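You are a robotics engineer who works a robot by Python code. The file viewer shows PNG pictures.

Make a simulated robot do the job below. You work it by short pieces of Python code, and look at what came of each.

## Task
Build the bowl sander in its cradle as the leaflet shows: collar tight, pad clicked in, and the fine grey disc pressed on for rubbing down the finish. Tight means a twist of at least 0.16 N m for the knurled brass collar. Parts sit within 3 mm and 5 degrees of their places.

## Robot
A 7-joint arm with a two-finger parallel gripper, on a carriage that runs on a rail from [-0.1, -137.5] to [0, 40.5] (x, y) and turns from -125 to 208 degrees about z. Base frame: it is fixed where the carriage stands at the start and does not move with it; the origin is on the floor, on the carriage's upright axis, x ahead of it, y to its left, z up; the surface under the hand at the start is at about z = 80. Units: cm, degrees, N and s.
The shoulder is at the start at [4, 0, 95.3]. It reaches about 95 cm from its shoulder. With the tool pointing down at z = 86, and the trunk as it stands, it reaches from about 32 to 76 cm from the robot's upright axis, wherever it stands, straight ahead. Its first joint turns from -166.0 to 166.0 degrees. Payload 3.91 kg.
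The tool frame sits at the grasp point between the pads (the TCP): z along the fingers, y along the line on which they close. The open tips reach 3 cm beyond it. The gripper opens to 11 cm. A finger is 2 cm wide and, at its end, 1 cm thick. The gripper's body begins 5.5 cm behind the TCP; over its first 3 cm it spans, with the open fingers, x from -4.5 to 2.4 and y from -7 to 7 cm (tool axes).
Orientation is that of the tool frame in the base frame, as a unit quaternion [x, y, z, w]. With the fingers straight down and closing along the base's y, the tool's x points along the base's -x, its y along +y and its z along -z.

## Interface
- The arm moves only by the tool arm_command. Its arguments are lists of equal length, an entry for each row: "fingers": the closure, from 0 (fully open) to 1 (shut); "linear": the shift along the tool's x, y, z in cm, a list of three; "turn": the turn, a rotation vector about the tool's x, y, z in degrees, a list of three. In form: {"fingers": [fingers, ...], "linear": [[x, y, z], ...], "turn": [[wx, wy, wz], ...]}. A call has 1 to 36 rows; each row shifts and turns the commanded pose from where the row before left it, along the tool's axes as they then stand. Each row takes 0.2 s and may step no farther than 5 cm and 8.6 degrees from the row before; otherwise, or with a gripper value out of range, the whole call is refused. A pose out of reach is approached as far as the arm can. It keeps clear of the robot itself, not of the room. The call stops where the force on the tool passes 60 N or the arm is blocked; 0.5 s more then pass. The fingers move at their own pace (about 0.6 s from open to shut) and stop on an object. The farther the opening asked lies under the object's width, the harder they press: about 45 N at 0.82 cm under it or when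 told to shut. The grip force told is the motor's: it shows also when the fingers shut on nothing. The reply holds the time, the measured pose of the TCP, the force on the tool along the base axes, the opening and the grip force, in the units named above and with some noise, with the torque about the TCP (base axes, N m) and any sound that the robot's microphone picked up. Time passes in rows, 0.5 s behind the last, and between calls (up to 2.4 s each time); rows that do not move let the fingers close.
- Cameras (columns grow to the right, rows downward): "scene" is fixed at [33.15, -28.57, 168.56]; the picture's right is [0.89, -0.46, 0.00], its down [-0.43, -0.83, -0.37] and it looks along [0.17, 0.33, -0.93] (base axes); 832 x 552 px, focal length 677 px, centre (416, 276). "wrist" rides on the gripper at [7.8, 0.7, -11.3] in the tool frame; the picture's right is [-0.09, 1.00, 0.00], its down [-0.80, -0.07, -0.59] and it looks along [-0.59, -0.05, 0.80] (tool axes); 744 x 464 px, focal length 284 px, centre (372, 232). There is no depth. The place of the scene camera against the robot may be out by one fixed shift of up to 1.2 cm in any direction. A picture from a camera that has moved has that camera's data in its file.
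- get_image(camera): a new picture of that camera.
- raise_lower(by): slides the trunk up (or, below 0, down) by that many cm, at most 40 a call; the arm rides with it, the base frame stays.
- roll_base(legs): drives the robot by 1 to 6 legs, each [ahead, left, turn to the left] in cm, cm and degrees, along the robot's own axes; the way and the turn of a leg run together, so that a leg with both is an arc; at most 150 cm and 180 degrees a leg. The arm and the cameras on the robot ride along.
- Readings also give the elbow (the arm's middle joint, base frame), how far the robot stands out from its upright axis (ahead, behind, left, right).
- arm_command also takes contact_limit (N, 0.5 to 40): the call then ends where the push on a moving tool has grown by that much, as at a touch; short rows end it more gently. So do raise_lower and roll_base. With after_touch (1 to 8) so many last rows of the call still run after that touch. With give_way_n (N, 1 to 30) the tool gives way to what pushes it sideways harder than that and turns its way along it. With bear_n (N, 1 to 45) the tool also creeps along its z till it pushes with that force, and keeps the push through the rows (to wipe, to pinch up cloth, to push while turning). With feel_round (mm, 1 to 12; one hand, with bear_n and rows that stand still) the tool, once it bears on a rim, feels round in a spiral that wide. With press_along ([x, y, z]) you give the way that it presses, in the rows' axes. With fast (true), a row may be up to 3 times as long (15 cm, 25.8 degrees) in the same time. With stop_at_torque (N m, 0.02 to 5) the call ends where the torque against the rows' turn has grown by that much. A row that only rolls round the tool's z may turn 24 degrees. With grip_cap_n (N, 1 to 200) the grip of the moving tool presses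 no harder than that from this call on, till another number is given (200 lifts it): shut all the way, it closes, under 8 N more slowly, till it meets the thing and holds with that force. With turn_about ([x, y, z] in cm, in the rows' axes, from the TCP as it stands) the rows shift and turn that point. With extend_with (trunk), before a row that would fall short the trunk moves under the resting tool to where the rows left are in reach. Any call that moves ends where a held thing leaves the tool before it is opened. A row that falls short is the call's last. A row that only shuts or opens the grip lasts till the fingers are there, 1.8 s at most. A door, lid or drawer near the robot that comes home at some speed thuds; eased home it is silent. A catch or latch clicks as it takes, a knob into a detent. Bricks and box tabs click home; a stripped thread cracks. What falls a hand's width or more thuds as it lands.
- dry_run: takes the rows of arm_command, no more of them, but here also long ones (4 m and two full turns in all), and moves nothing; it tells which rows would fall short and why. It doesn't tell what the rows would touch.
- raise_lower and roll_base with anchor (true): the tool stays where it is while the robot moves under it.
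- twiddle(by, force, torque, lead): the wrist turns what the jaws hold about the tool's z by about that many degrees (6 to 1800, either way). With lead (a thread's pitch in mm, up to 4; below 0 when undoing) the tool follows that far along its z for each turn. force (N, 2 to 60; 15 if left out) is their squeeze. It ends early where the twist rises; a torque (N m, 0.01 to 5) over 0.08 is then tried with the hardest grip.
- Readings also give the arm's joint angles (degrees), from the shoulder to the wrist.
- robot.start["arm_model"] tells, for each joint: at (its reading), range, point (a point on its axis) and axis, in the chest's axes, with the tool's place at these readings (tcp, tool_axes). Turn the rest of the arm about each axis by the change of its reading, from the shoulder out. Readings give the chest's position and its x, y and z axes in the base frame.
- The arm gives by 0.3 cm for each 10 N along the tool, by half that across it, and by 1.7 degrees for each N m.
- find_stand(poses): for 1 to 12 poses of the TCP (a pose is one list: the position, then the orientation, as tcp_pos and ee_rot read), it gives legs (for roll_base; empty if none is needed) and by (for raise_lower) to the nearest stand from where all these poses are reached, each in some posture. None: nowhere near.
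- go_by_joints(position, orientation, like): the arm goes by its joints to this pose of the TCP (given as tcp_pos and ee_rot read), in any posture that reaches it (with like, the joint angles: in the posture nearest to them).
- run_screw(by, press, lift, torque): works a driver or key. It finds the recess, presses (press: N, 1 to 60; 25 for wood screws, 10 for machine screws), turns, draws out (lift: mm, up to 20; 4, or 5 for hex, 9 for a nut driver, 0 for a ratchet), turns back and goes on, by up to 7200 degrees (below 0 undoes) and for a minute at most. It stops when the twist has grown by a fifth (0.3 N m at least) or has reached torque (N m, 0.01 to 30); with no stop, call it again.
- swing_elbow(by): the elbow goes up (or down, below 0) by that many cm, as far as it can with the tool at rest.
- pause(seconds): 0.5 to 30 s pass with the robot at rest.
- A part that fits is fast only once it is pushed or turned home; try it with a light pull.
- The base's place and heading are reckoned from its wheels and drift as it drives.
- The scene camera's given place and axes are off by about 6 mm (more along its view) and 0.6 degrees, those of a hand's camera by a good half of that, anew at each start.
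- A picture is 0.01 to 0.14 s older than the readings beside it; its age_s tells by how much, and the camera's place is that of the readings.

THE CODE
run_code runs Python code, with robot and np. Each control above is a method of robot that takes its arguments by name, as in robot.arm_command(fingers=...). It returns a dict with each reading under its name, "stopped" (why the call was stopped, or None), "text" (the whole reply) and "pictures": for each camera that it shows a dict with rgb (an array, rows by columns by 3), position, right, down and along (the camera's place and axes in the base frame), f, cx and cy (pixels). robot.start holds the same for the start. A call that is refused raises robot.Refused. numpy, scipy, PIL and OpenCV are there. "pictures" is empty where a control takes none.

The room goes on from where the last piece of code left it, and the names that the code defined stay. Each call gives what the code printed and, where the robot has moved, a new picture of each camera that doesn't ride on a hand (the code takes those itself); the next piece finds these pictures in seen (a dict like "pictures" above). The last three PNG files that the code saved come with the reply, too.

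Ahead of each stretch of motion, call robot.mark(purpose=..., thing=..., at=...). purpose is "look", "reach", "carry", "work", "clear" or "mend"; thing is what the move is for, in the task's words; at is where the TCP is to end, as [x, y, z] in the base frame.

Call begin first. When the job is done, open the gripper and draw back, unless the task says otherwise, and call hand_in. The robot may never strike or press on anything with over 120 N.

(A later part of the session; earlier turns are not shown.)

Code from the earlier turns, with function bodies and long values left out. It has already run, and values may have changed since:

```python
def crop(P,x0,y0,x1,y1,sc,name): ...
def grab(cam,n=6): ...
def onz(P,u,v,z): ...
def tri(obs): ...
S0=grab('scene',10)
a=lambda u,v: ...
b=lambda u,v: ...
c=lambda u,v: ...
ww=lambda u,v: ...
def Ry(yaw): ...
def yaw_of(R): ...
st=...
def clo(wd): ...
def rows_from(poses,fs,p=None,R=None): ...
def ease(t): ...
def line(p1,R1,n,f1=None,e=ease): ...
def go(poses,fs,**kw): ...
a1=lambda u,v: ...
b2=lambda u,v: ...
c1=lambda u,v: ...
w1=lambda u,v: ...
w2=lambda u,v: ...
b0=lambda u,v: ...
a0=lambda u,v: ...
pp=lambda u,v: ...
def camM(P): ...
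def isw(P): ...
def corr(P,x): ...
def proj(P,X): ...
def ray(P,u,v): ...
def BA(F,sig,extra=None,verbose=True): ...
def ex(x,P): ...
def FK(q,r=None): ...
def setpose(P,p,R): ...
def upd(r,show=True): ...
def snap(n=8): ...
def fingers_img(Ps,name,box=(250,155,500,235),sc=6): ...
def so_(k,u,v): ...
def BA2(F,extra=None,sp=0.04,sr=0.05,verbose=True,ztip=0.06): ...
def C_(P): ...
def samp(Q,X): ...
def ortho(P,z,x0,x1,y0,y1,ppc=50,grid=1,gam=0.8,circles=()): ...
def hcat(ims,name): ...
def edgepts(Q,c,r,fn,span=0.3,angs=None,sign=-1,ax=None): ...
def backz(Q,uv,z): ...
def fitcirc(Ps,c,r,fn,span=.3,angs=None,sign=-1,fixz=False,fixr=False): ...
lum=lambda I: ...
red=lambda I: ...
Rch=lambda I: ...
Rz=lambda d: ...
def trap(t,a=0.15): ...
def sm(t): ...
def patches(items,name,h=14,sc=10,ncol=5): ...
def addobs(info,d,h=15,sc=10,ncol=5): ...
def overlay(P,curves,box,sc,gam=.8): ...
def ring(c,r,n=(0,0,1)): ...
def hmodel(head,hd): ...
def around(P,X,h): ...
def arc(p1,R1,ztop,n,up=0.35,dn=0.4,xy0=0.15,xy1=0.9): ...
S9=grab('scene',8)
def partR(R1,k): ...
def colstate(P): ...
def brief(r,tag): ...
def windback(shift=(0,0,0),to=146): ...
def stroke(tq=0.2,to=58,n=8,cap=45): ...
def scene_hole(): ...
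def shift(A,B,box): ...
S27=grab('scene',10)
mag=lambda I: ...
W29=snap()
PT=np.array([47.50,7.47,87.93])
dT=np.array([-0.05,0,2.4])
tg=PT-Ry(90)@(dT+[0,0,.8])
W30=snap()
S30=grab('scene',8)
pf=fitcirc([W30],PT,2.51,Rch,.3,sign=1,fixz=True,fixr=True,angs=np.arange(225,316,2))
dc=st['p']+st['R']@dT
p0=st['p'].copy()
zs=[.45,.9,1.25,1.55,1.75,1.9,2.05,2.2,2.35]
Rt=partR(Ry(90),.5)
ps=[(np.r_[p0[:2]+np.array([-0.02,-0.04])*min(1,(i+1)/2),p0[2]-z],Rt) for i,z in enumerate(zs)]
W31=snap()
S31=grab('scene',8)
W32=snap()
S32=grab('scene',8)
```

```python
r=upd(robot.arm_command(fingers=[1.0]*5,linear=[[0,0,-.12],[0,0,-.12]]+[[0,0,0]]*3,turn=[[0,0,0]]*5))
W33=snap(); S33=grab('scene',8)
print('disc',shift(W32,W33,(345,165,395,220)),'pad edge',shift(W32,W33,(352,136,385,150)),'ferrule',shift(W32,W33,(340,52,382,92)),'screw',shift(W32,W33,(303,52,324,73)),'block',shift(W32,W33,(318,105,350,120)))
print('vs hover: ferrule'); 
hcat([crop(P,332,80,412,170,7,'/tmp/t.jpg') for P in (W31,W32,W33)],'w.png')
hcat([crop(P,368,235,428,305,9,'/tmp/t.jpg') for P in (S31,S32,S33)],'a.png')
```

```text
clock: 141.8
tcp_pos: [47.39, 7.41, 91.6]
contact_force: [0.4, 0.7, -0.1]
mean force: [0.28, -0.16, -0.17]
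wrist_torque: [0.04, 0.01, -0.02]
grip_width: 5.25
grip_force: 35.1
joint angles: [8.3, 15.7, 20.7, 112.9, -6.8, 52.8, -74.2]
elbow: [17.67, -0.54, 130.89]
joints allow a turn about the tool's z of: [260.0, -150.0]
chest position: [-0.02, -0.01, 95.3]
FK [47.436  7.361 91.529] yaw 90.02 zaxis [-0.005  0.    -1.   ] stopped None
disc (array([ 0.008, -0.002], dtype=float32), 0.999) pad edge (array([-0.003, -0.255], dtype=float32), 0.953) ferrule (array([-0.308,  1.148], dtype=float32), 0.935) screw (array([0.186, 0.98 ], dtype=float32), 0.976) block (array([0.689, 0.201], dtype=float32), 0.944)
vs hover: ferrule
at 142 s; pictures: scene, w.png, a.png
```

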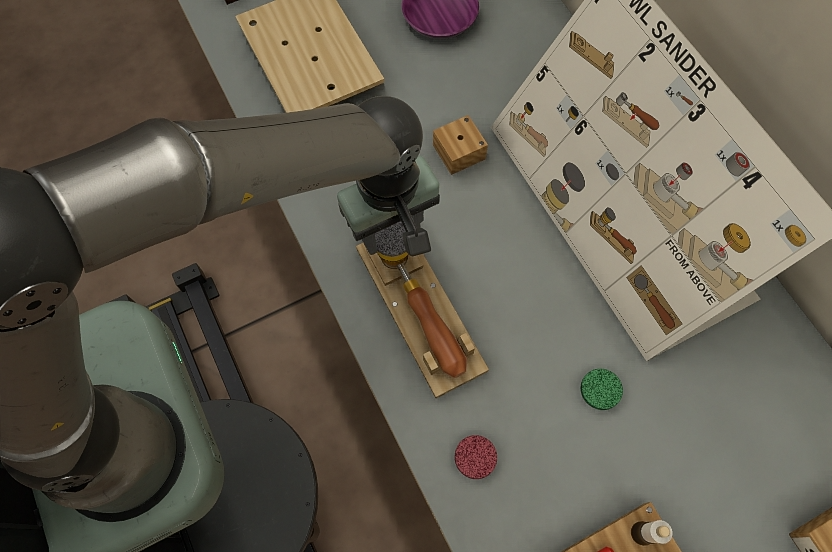

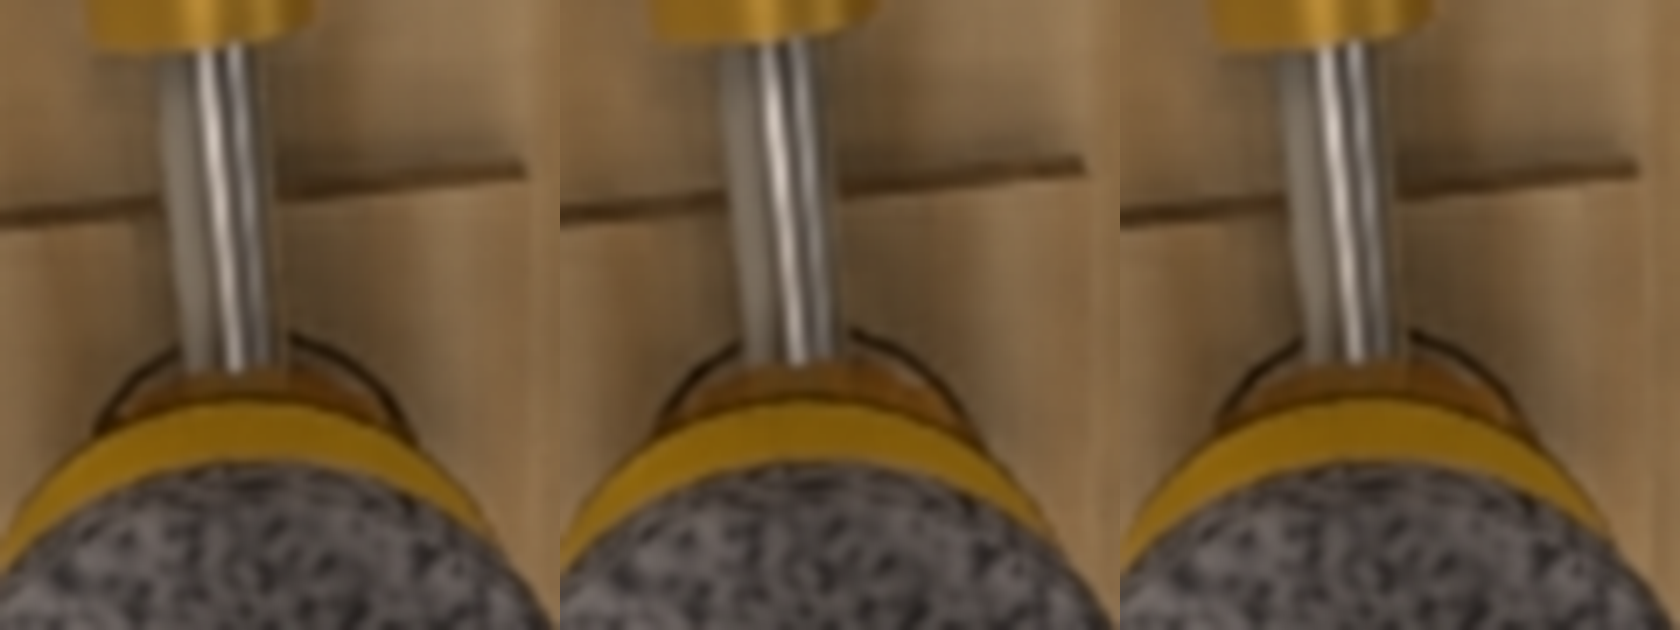

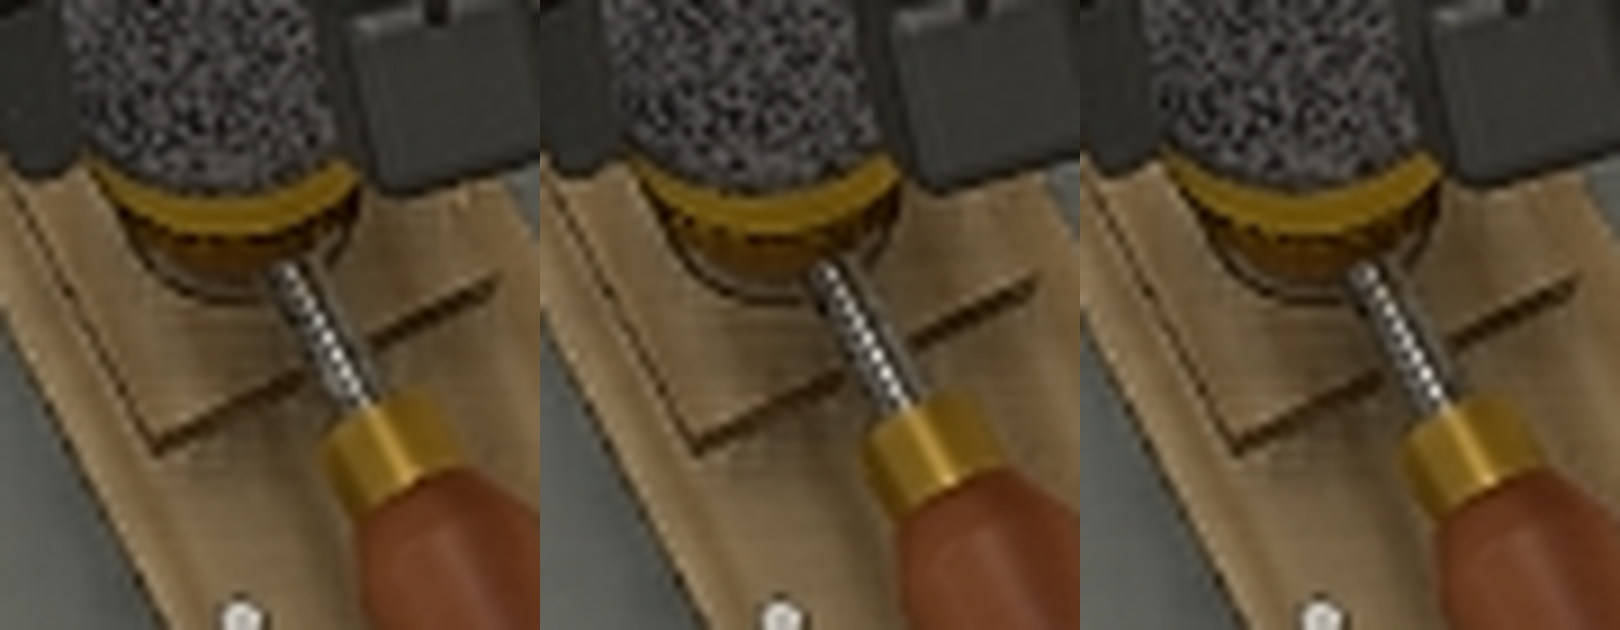

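```python
robot.mark(purpose='mend',thing='fine grey disc',at=(st['p']+[0,0,1.6]).tolist())
r=upd(robot.arm_command(fingers=[1.0]*6,linear=[[0,0,-.4],[0,0,-.7],[0,0,-.5]]+[[0,0,0]]*3,turn=[[0,0,0]]*6))
W34=snap(); S34=grab('scene',8)
print(fitcirc([W34],PT,2.51,Rch,.3,sign=1,fixz=True,fixr=True,angs=np.arange(225,316,2))); print('disc',st['p']+st['R']@(dT+[0,0,.8]), shift(W30,W34,(345,165,395,220)))
hcat([crop(P,302,30,442,240,6,'/tmp/t.jpg') for P in (W30,W34)],'w.png')
hcat([crop(P,368,215,428,305,9,'/tmp/t.jpg') for P in (S27,S30,S34)],'a.png')
```

```text
clock: 143.1
tcp_pos: [47.53, 7.4, 93.07]
contact_force: [-0.7, 0.9, -0.2]
mean force: [-0.03, -0.17, 0.11]
wrist_torque: [-0.04, -0.01, 0.02]
grip_width: 5.25
grip_force: 35.1
joint angles: [8.5, 14.4, 20.9, 111.7, -6.1, 55.2, -74.7]
elbow: [17.02, -0.42, 131.24]
joints allow a turn about the tool's z of: [260.0, -150.0]
chest position: [-0.02, -0.01, 95.3]
FK [47.429  7.42  93.146] yaw 90.0 zaxis [-0.005  0.    -1.   ] stopped None
(array([47.482,  7.545, 87.93 ]), 2.51, 0.006, 48)
disc [47.414  7.471 89.946] (array([0.01, 0.01], dtype=float32), 0.999)
at 143 s; pictures: scene, w.png, a.png
```

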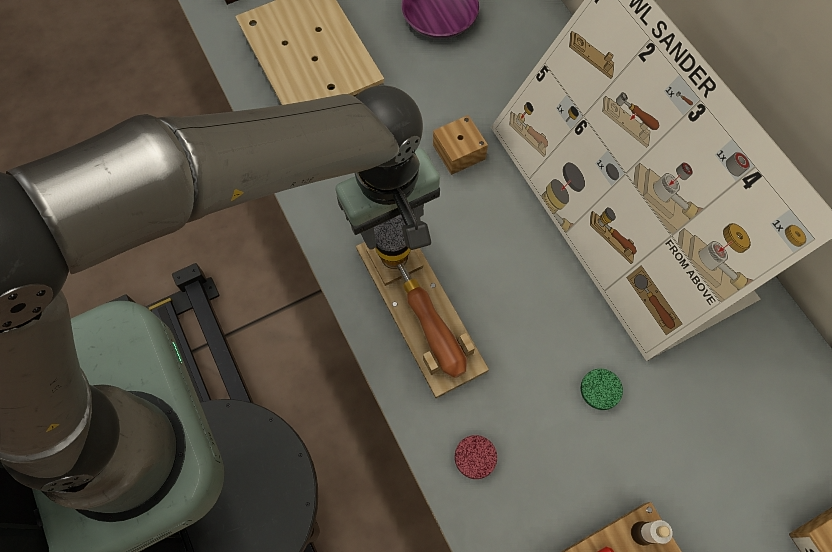

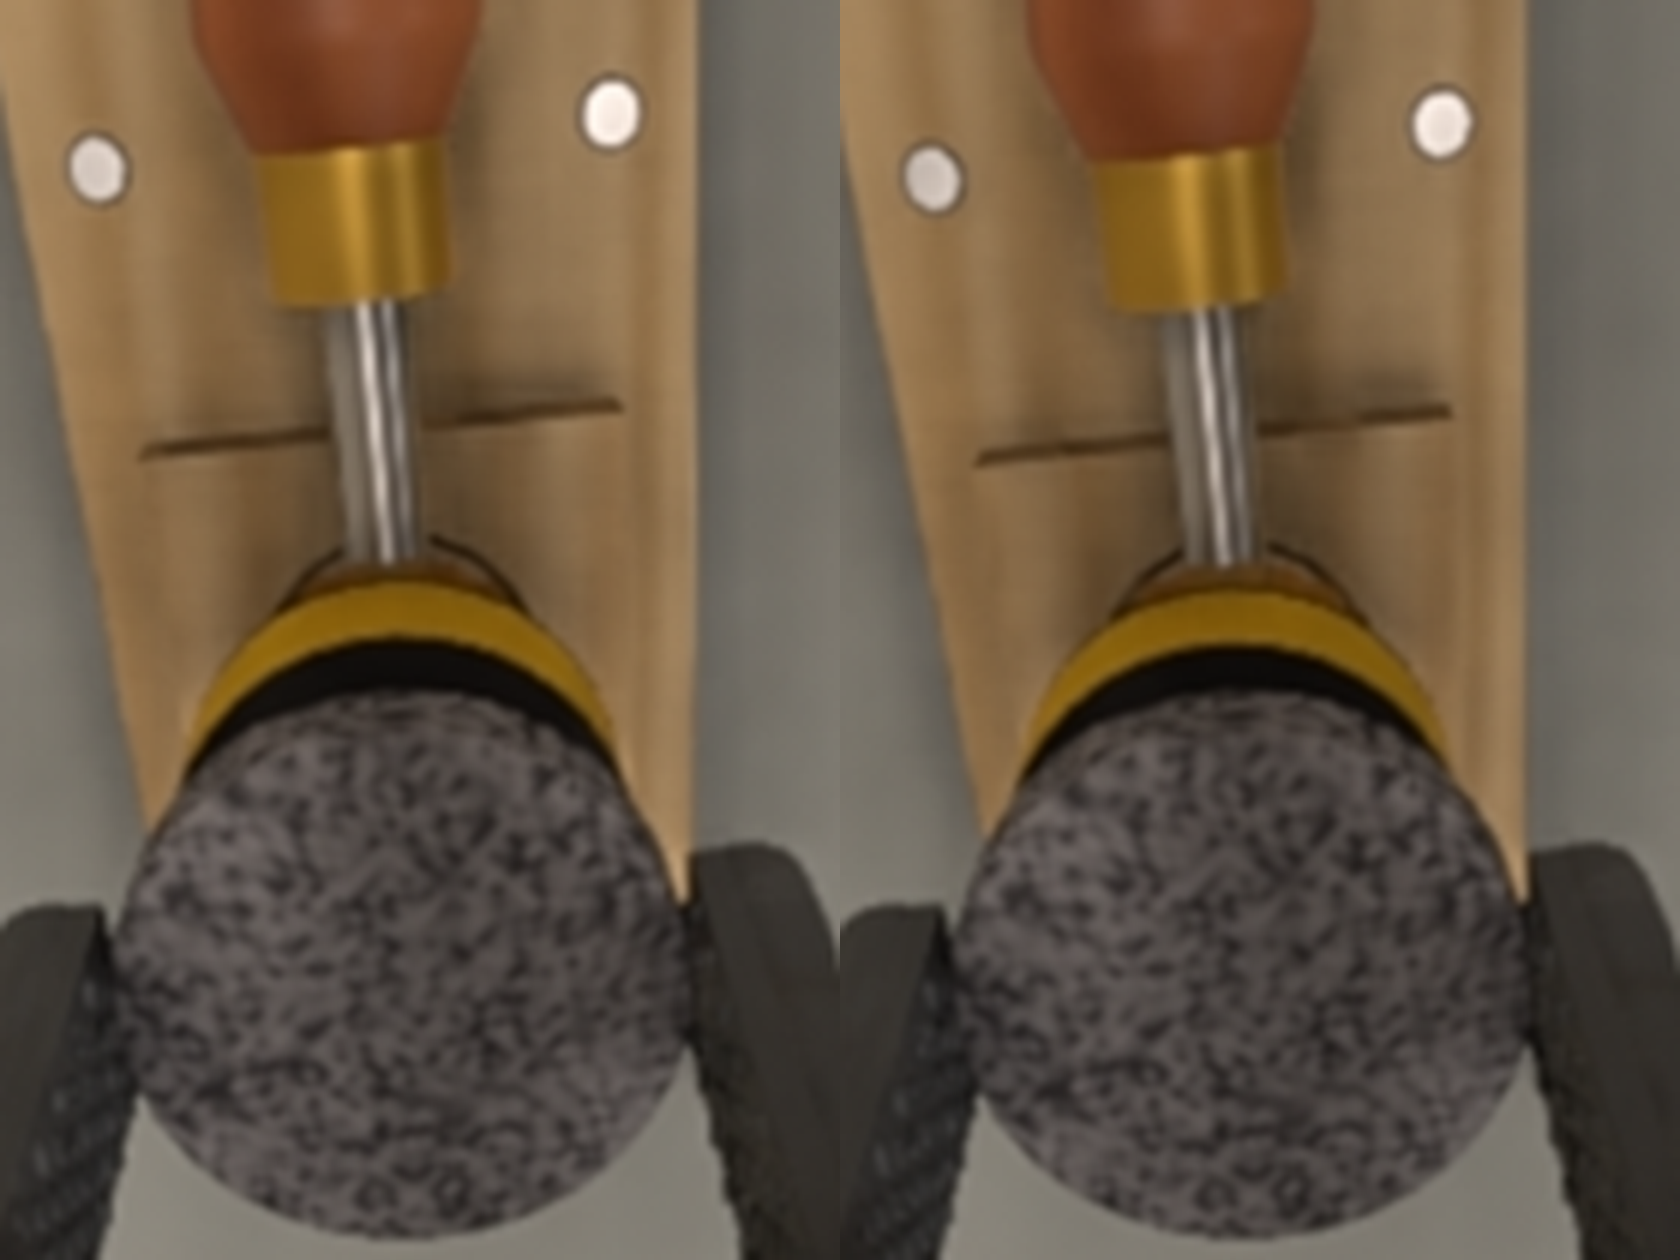

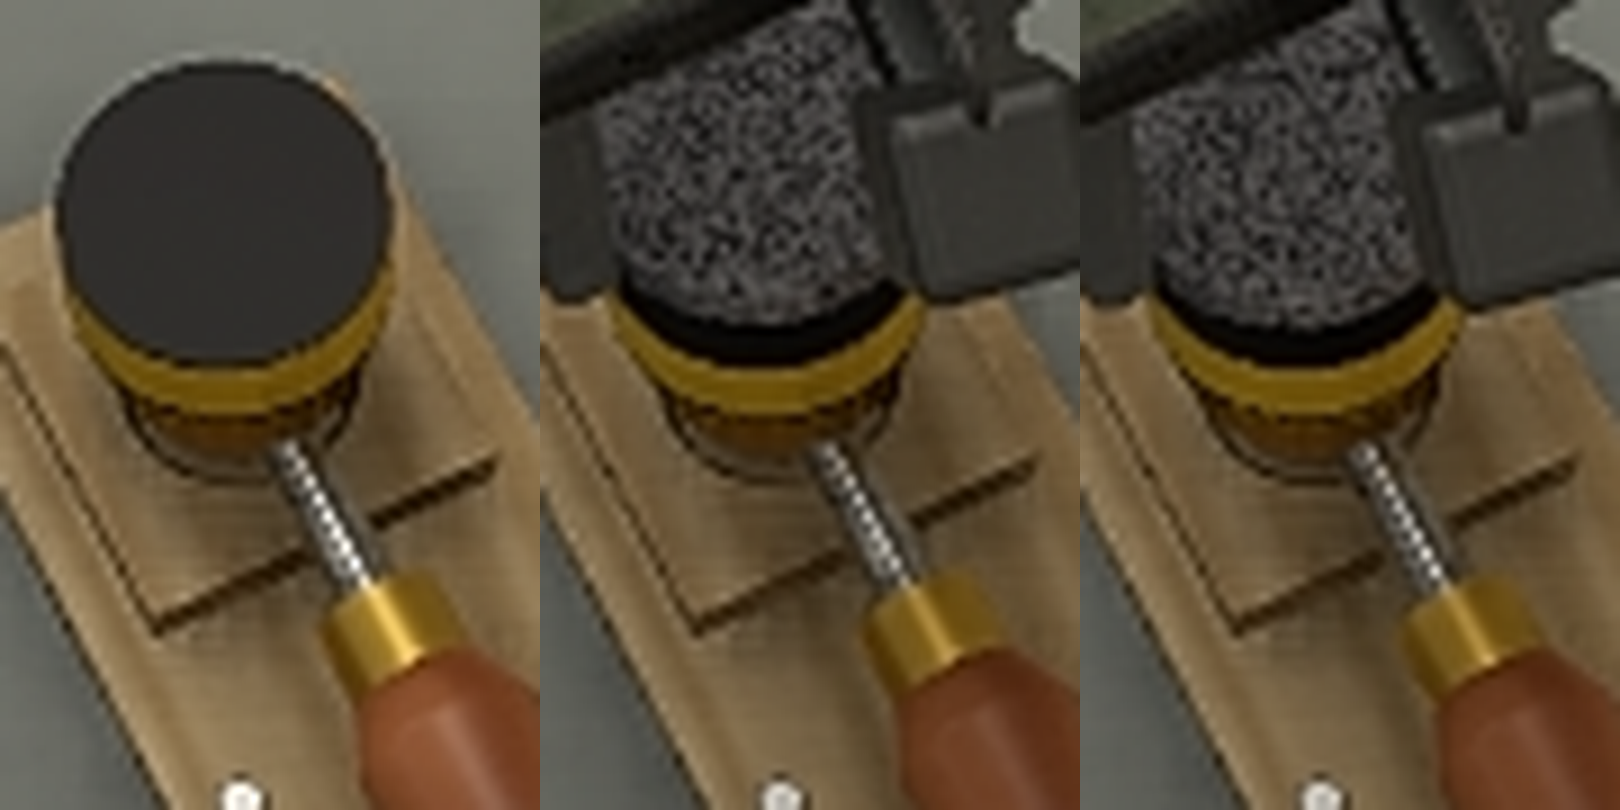

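```python
robot.mark(purpose='mend',thing='fine grey disc',at=[47.5,7.48,91.15])
p0=st['p'].copy(); zs=[.5,1.0,1.4,1.7,1.88,2.02,2.16,2.3,2.44]
ps=[(np.r_[p0[:2]+np.array([0.06,0.06])*min(1,(i+1)/2),p0[2]-z],st['R'].copy()) for i,z in enumerate(zs)]
ps+= [ps[-1]]*4
r=go(ps,[1.0]*len(ps))
W35=snap(); crop(W35,252,60,492,280,6,'w.png'); print('disc shift in hand',shift(W30,W35,(345,165,395,220)),'pad edge vs first press',shift(W31,W35,(335,136,402,156)))
```

```text
clock: 145.8
tcp_pos: [47.62, 7.57, 91.17]
contact_force: [-1.5, 0.0, 13.0]
mean force: [-1.62, 0.09, 12.84]
wrist_torque: [-0.03, 0.05, -0.04]
grip_width: 5.25
grip_force: 35.4
joint angles: [8.0, 16.2, 20.6, 112.9, -7.1, 52.3, -73.8]
elbow: [18.4, -0.51, 130.73]
joints allow a turn about the tool's z of: [260.0, -150.0]
chest position: [-0.07, -0.02, 95.31]
FK [47.521  7.476 91.165] yaw 90.01 zaxis [-0.003  0.    -1.   ] stopped None
disc shift in hand (array([0.012, 0.018], dtype=float32), 0.998) pad edge vs first press (array([1.057, 0.138], dtype=float32), 0.909)
at 146 s; pictures: scene, w.png
```

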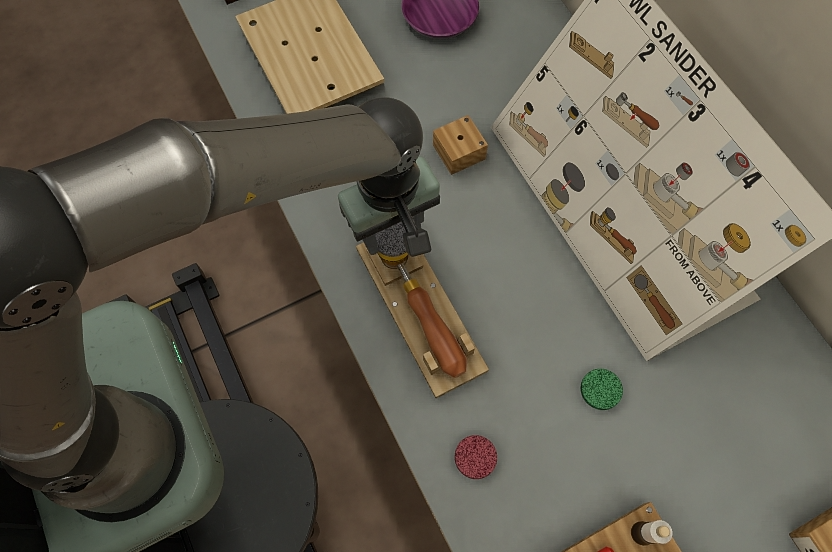

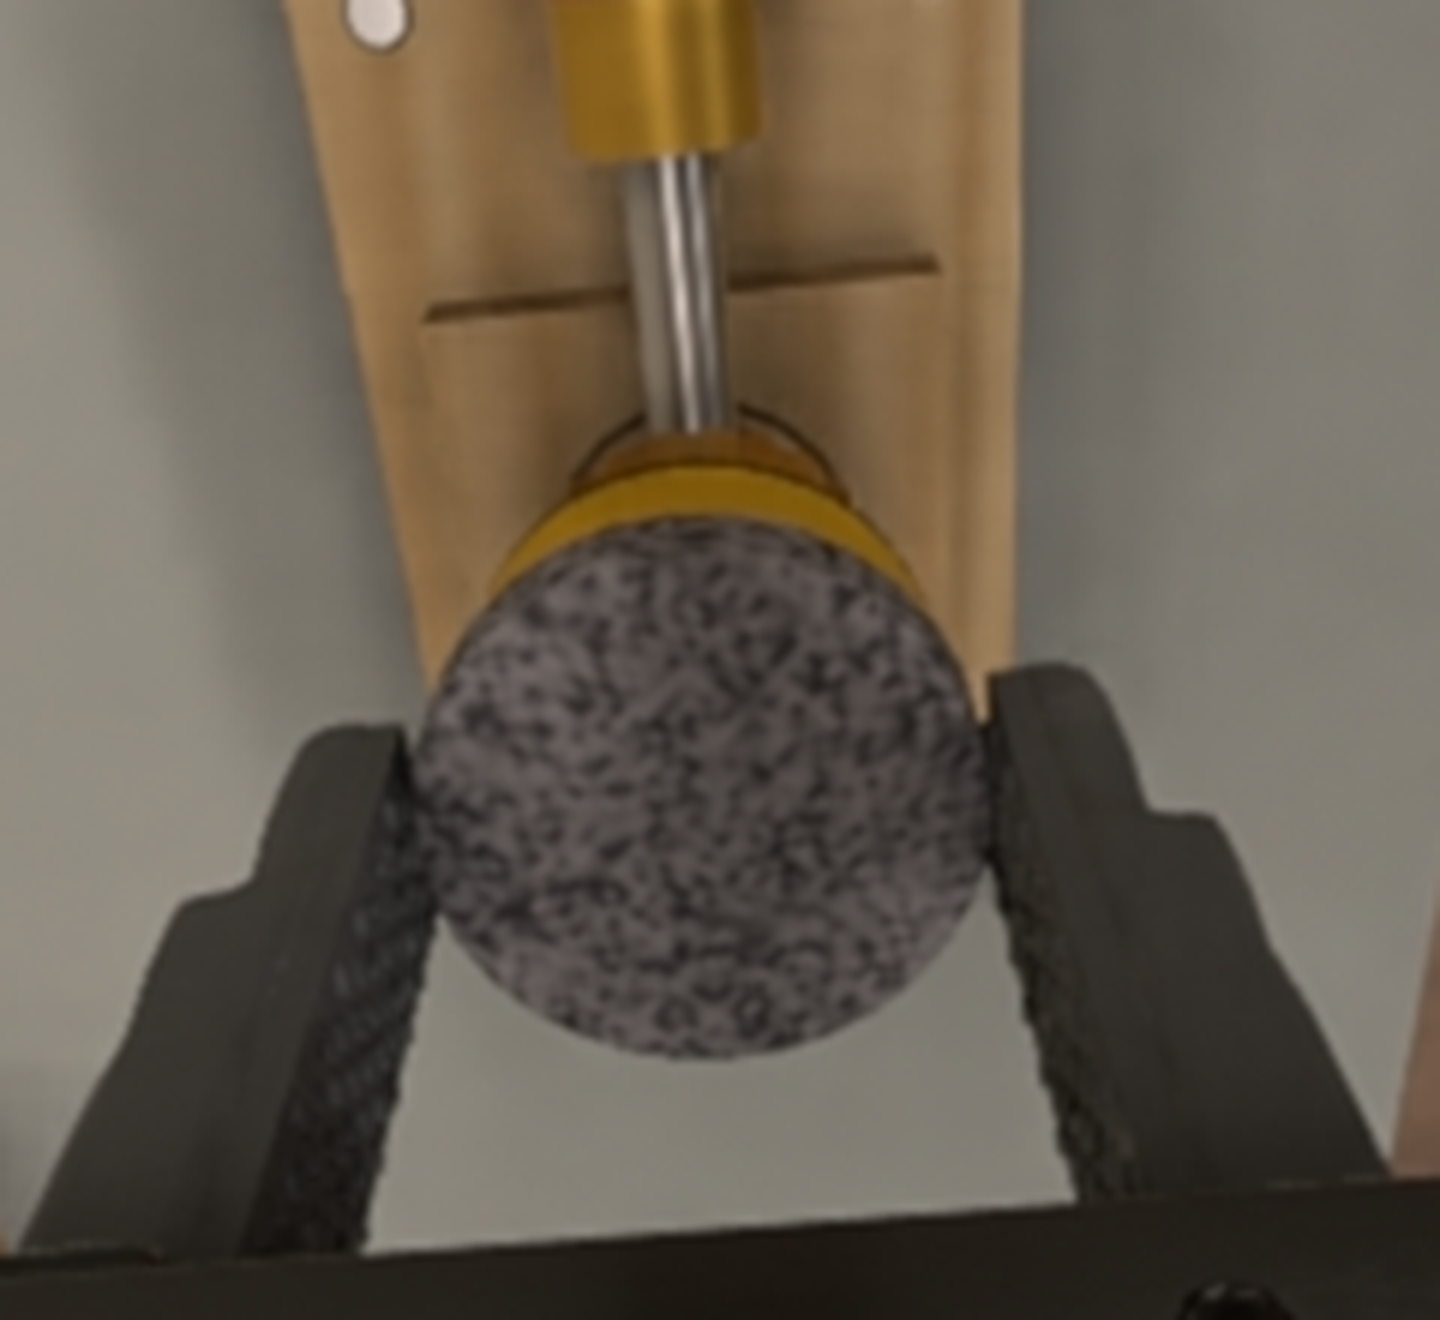

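```python
robot.mark(purpose='work',thing='fine grey disc',at=[47.5,7.48,91.25])
r=upd(robot.arm_command(fingers=[1.0]*8,linear=[[0,0,-.22],[0,0,-.2],[0,0,-.12],[0,0,-.06]]+[[0,0,0]]*4,turn=[[0,0,0]]*8))
r=robot.pause(seconds=1.0); print(r['mean force'],[l for l in r['text'].split('\n') if 'heard' in l])
```

```text
clock: 147.5
tcp_pos: [47.61, 7.55, 91.21]
contact_force: [0.6, -0.4, -2.4]
mean force: [-0.14, -0.36, -2.51]
wrist_torque: [0.03, 0.02, -0.05]
grip_width: 5.25
grip_force: 35.5
joint angles: [8.1, 16.0, 20.7, 113.0, -7.0, 52.2, -74.2]
elbow: [17.92, -0.53, 130.99]
joints allow a turn about the tool's z of: [260.0, -150.0]
chest position: [-0.01, -0.01, 95.3]
FK [47.553  7.511 91.256] yaw 90.41 zaxis [-0.002  0.001 -1.   ] stopped None
[-0.24, -0.55, -2.14] []
at 149 s; pictures: scene
```

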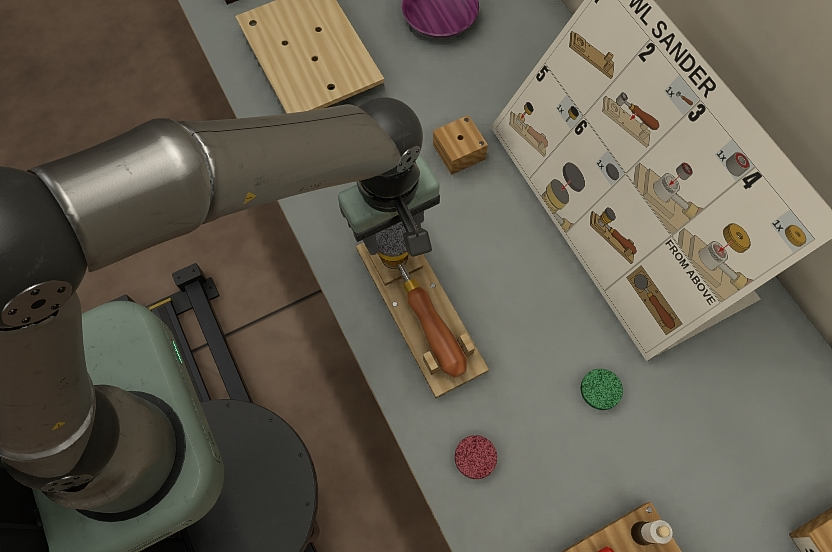

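```python
r=upd(robot.arm_command(fingers=[1.0]*2,linear=[[0,0,.16],[0,0,.12]],turn=[[0,0,0]]*2),False); brief(r,'down')
robot.mark(purpose='clear',thing='fine grey disc',at=[48.5,15.0,106.0])
r=upd(robot.arm_command(fingers=[clo(8.5)],linear=[[0,0,0]],turn=[[0,0,0]]),False); st['f']=clo(8.5); brief(r,'open')
W36=snap()
ps=arc([48.5,15.0,106.0],st['R'],106.0,10,up=1.0,dn=.3,xy0=0.25,xy1=1.0)
r=go(ps,list(np.linspace(clo(8.5),0,5))+[0.0]*5)
W37=snap(); S37=grab('scene',12)
hcat([crop(S37,340,200,520,410,5,'/tmp/t.jpg'),crop(W37,290,0,450,175,6,'/tmp/t.jpg')],'w.png')
hcat([ortho(P,88.75,43.5,51.5,2,12,70,circles=[(47.51,7.46,2.7)]) for P in (W36,W37,S37)],'a.png')
for k,bx in dict(red=(450,432,502,482),green=(576,364,628,414),block=(428,112,492,178),leaflet=(560,100,760,300),cradle_end=(425,378,492,402),butt=(440,345,470,380)).items():
    print(k,shift(S9 if k in('butt','cradle_end') else S0,S37,bx))
```

```text
down FK [47.541  7.449 91.196] rd [47.63, 7.59, 91.18] yaw 90.4 z [-0.002 -0.001] F [-1.0, -0.2, 2.7] T [0.01, 0.02, 0.0] w 5.25 35.4 None []
open FK [47.544  7.471 91.049] rd [47.47, 7.44, 91.07] yaw 90.4 z [-0.002 -0.   ] F [0.3, 0.2, -0.8] T [0.01, -0.01, 0.03] w 8.54 0.0 None []
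clock: 152.1
tcp_pos: [48.54, 14.96, 105.98]
contact_force: [-0.8, -0.1, -0.2]
wrist_torque: [-0.02, 0.0, 0.03]
grip_width: 10.99
grip_force: 0.1
joint angles: [1.9, 12.4, 24.4, 92.9, -5.3, 75.8, -67.0]
elbow: [15.6, 1.29, 131.74]
joints allow a turn about the tool's z of: [240.0, -110.0]
chest position: [-0.01, -0.01, 95.3]
FK [ 48.619  14.993 106.017] yaw 90.36 zaxis [ 0.    -0.001 -1.   ] stopped None
red (array([-0.014, -0.002], dtype=float32), 0.999)
green (array([ 0.005, -0.005], dtype=float32), 1.0)
block (array([ 0.05 , -0.034], dtype=float32), 0.982)
leaflet (array([-0.003,  0.002], dtype=float32), 0.999)
cradle_end (array([-0.026, -0.019], dtype=float32), 0.987)
butt (array([-0.349, -0.181], dtype=float32), 0.938)
at 152 s; pictures: scene, w.png, a.png
```

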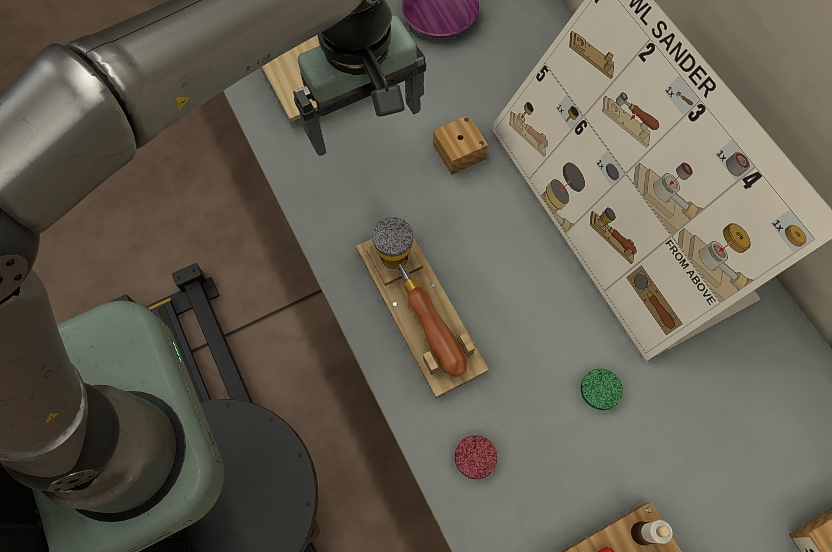

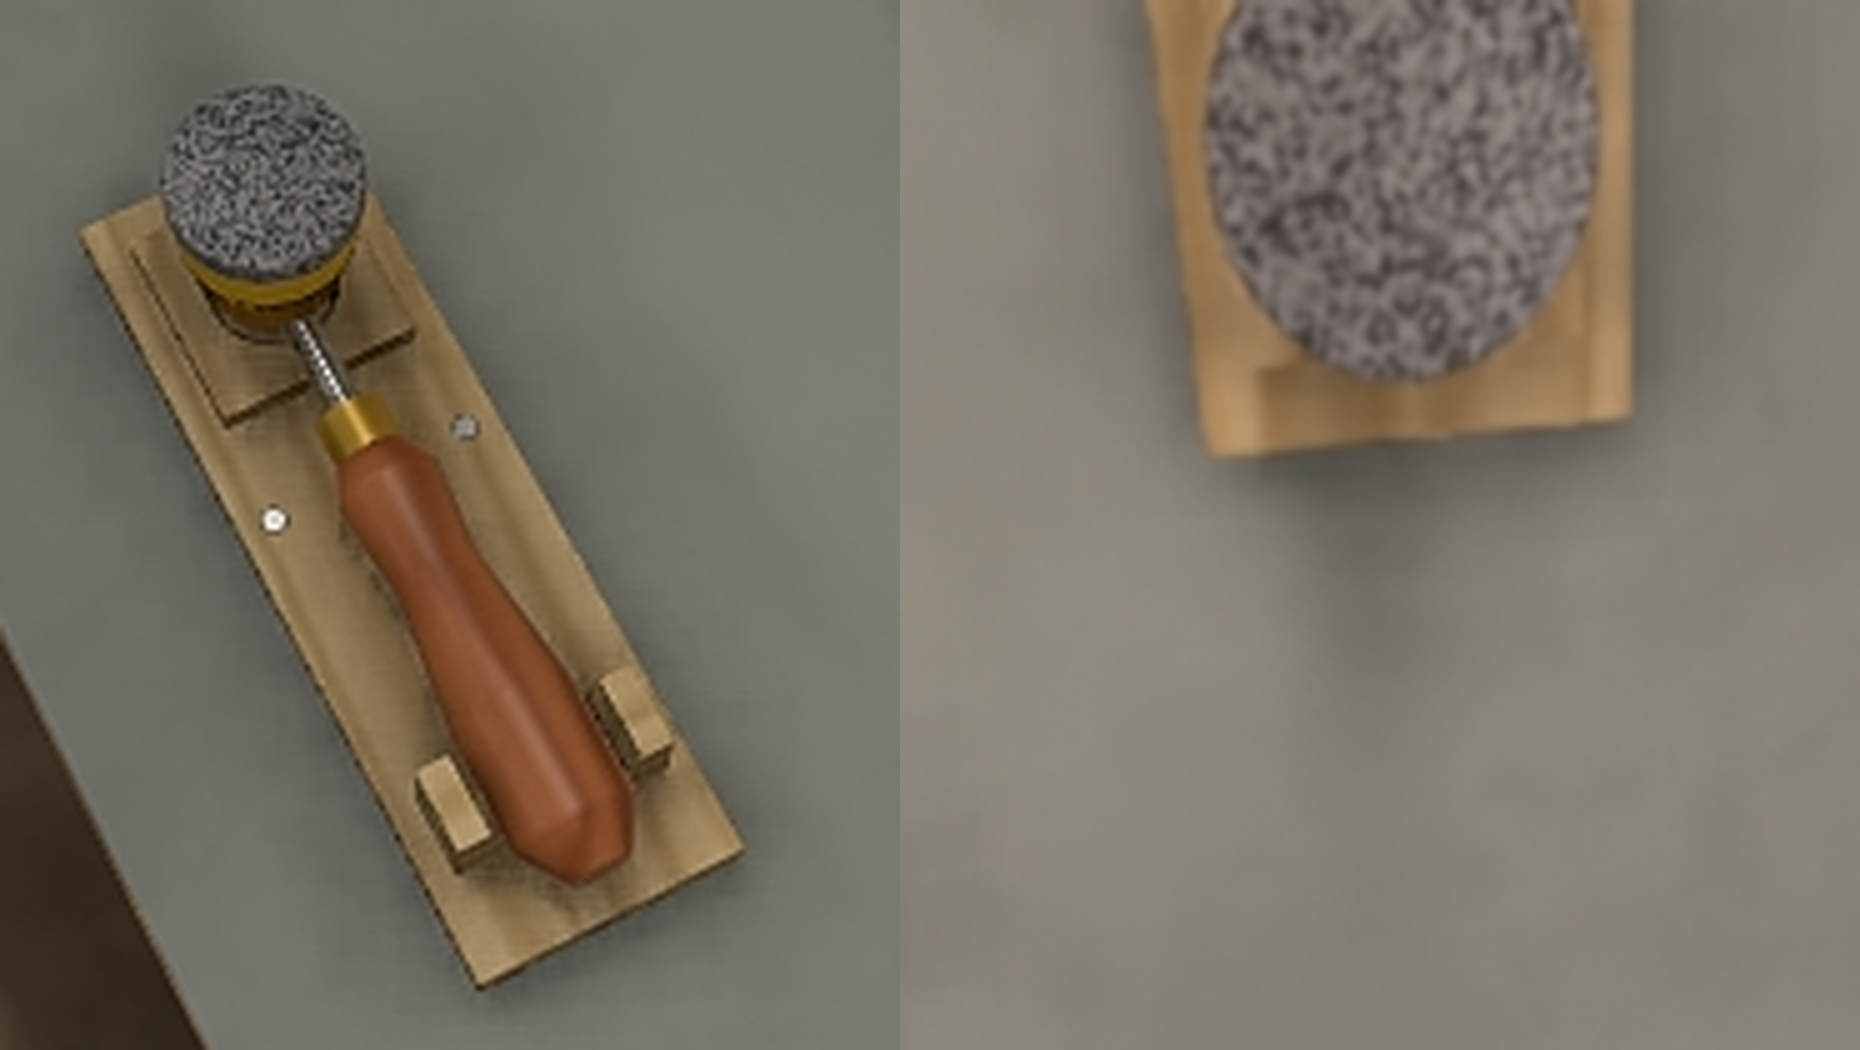

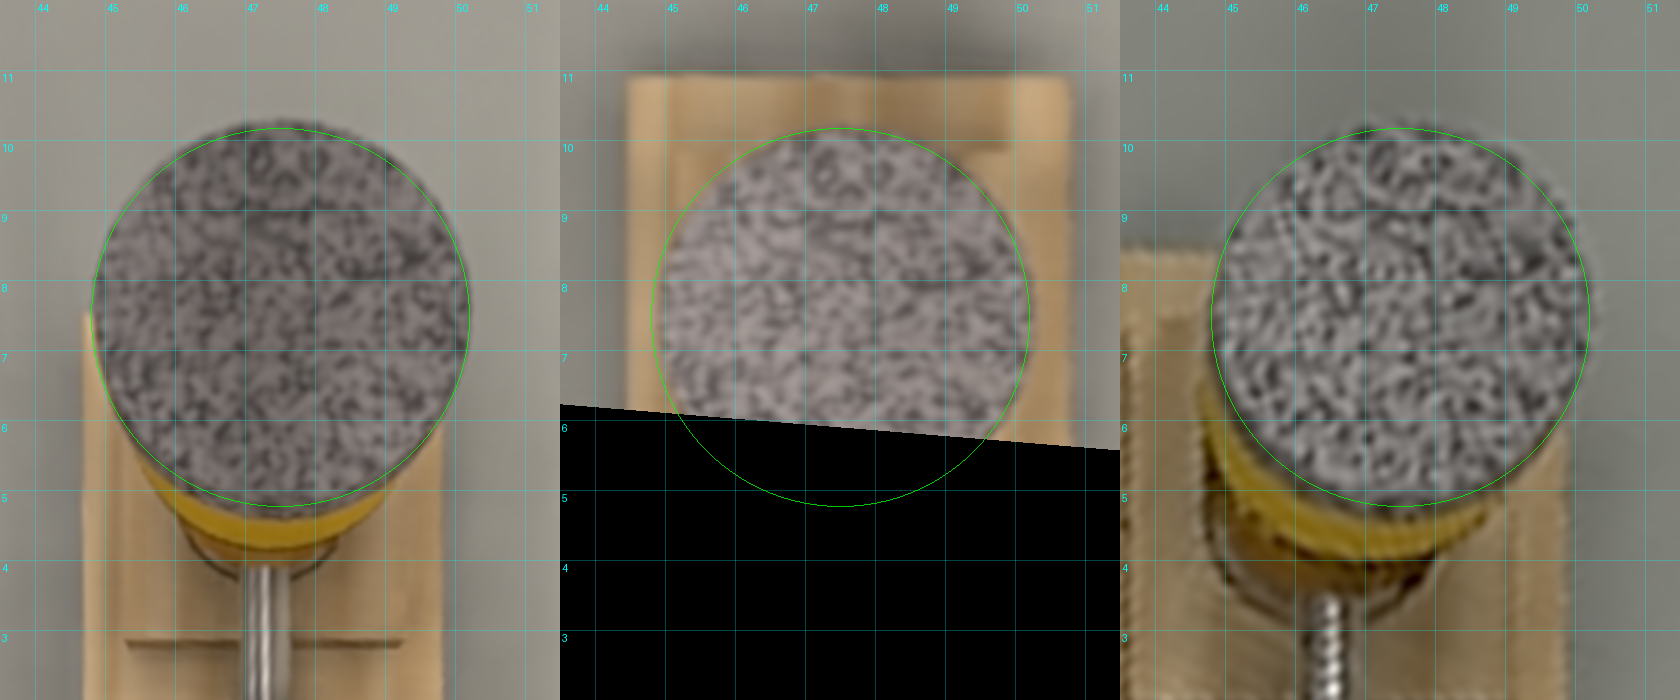

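Request:
hand_in()

```text
Handed in.
```

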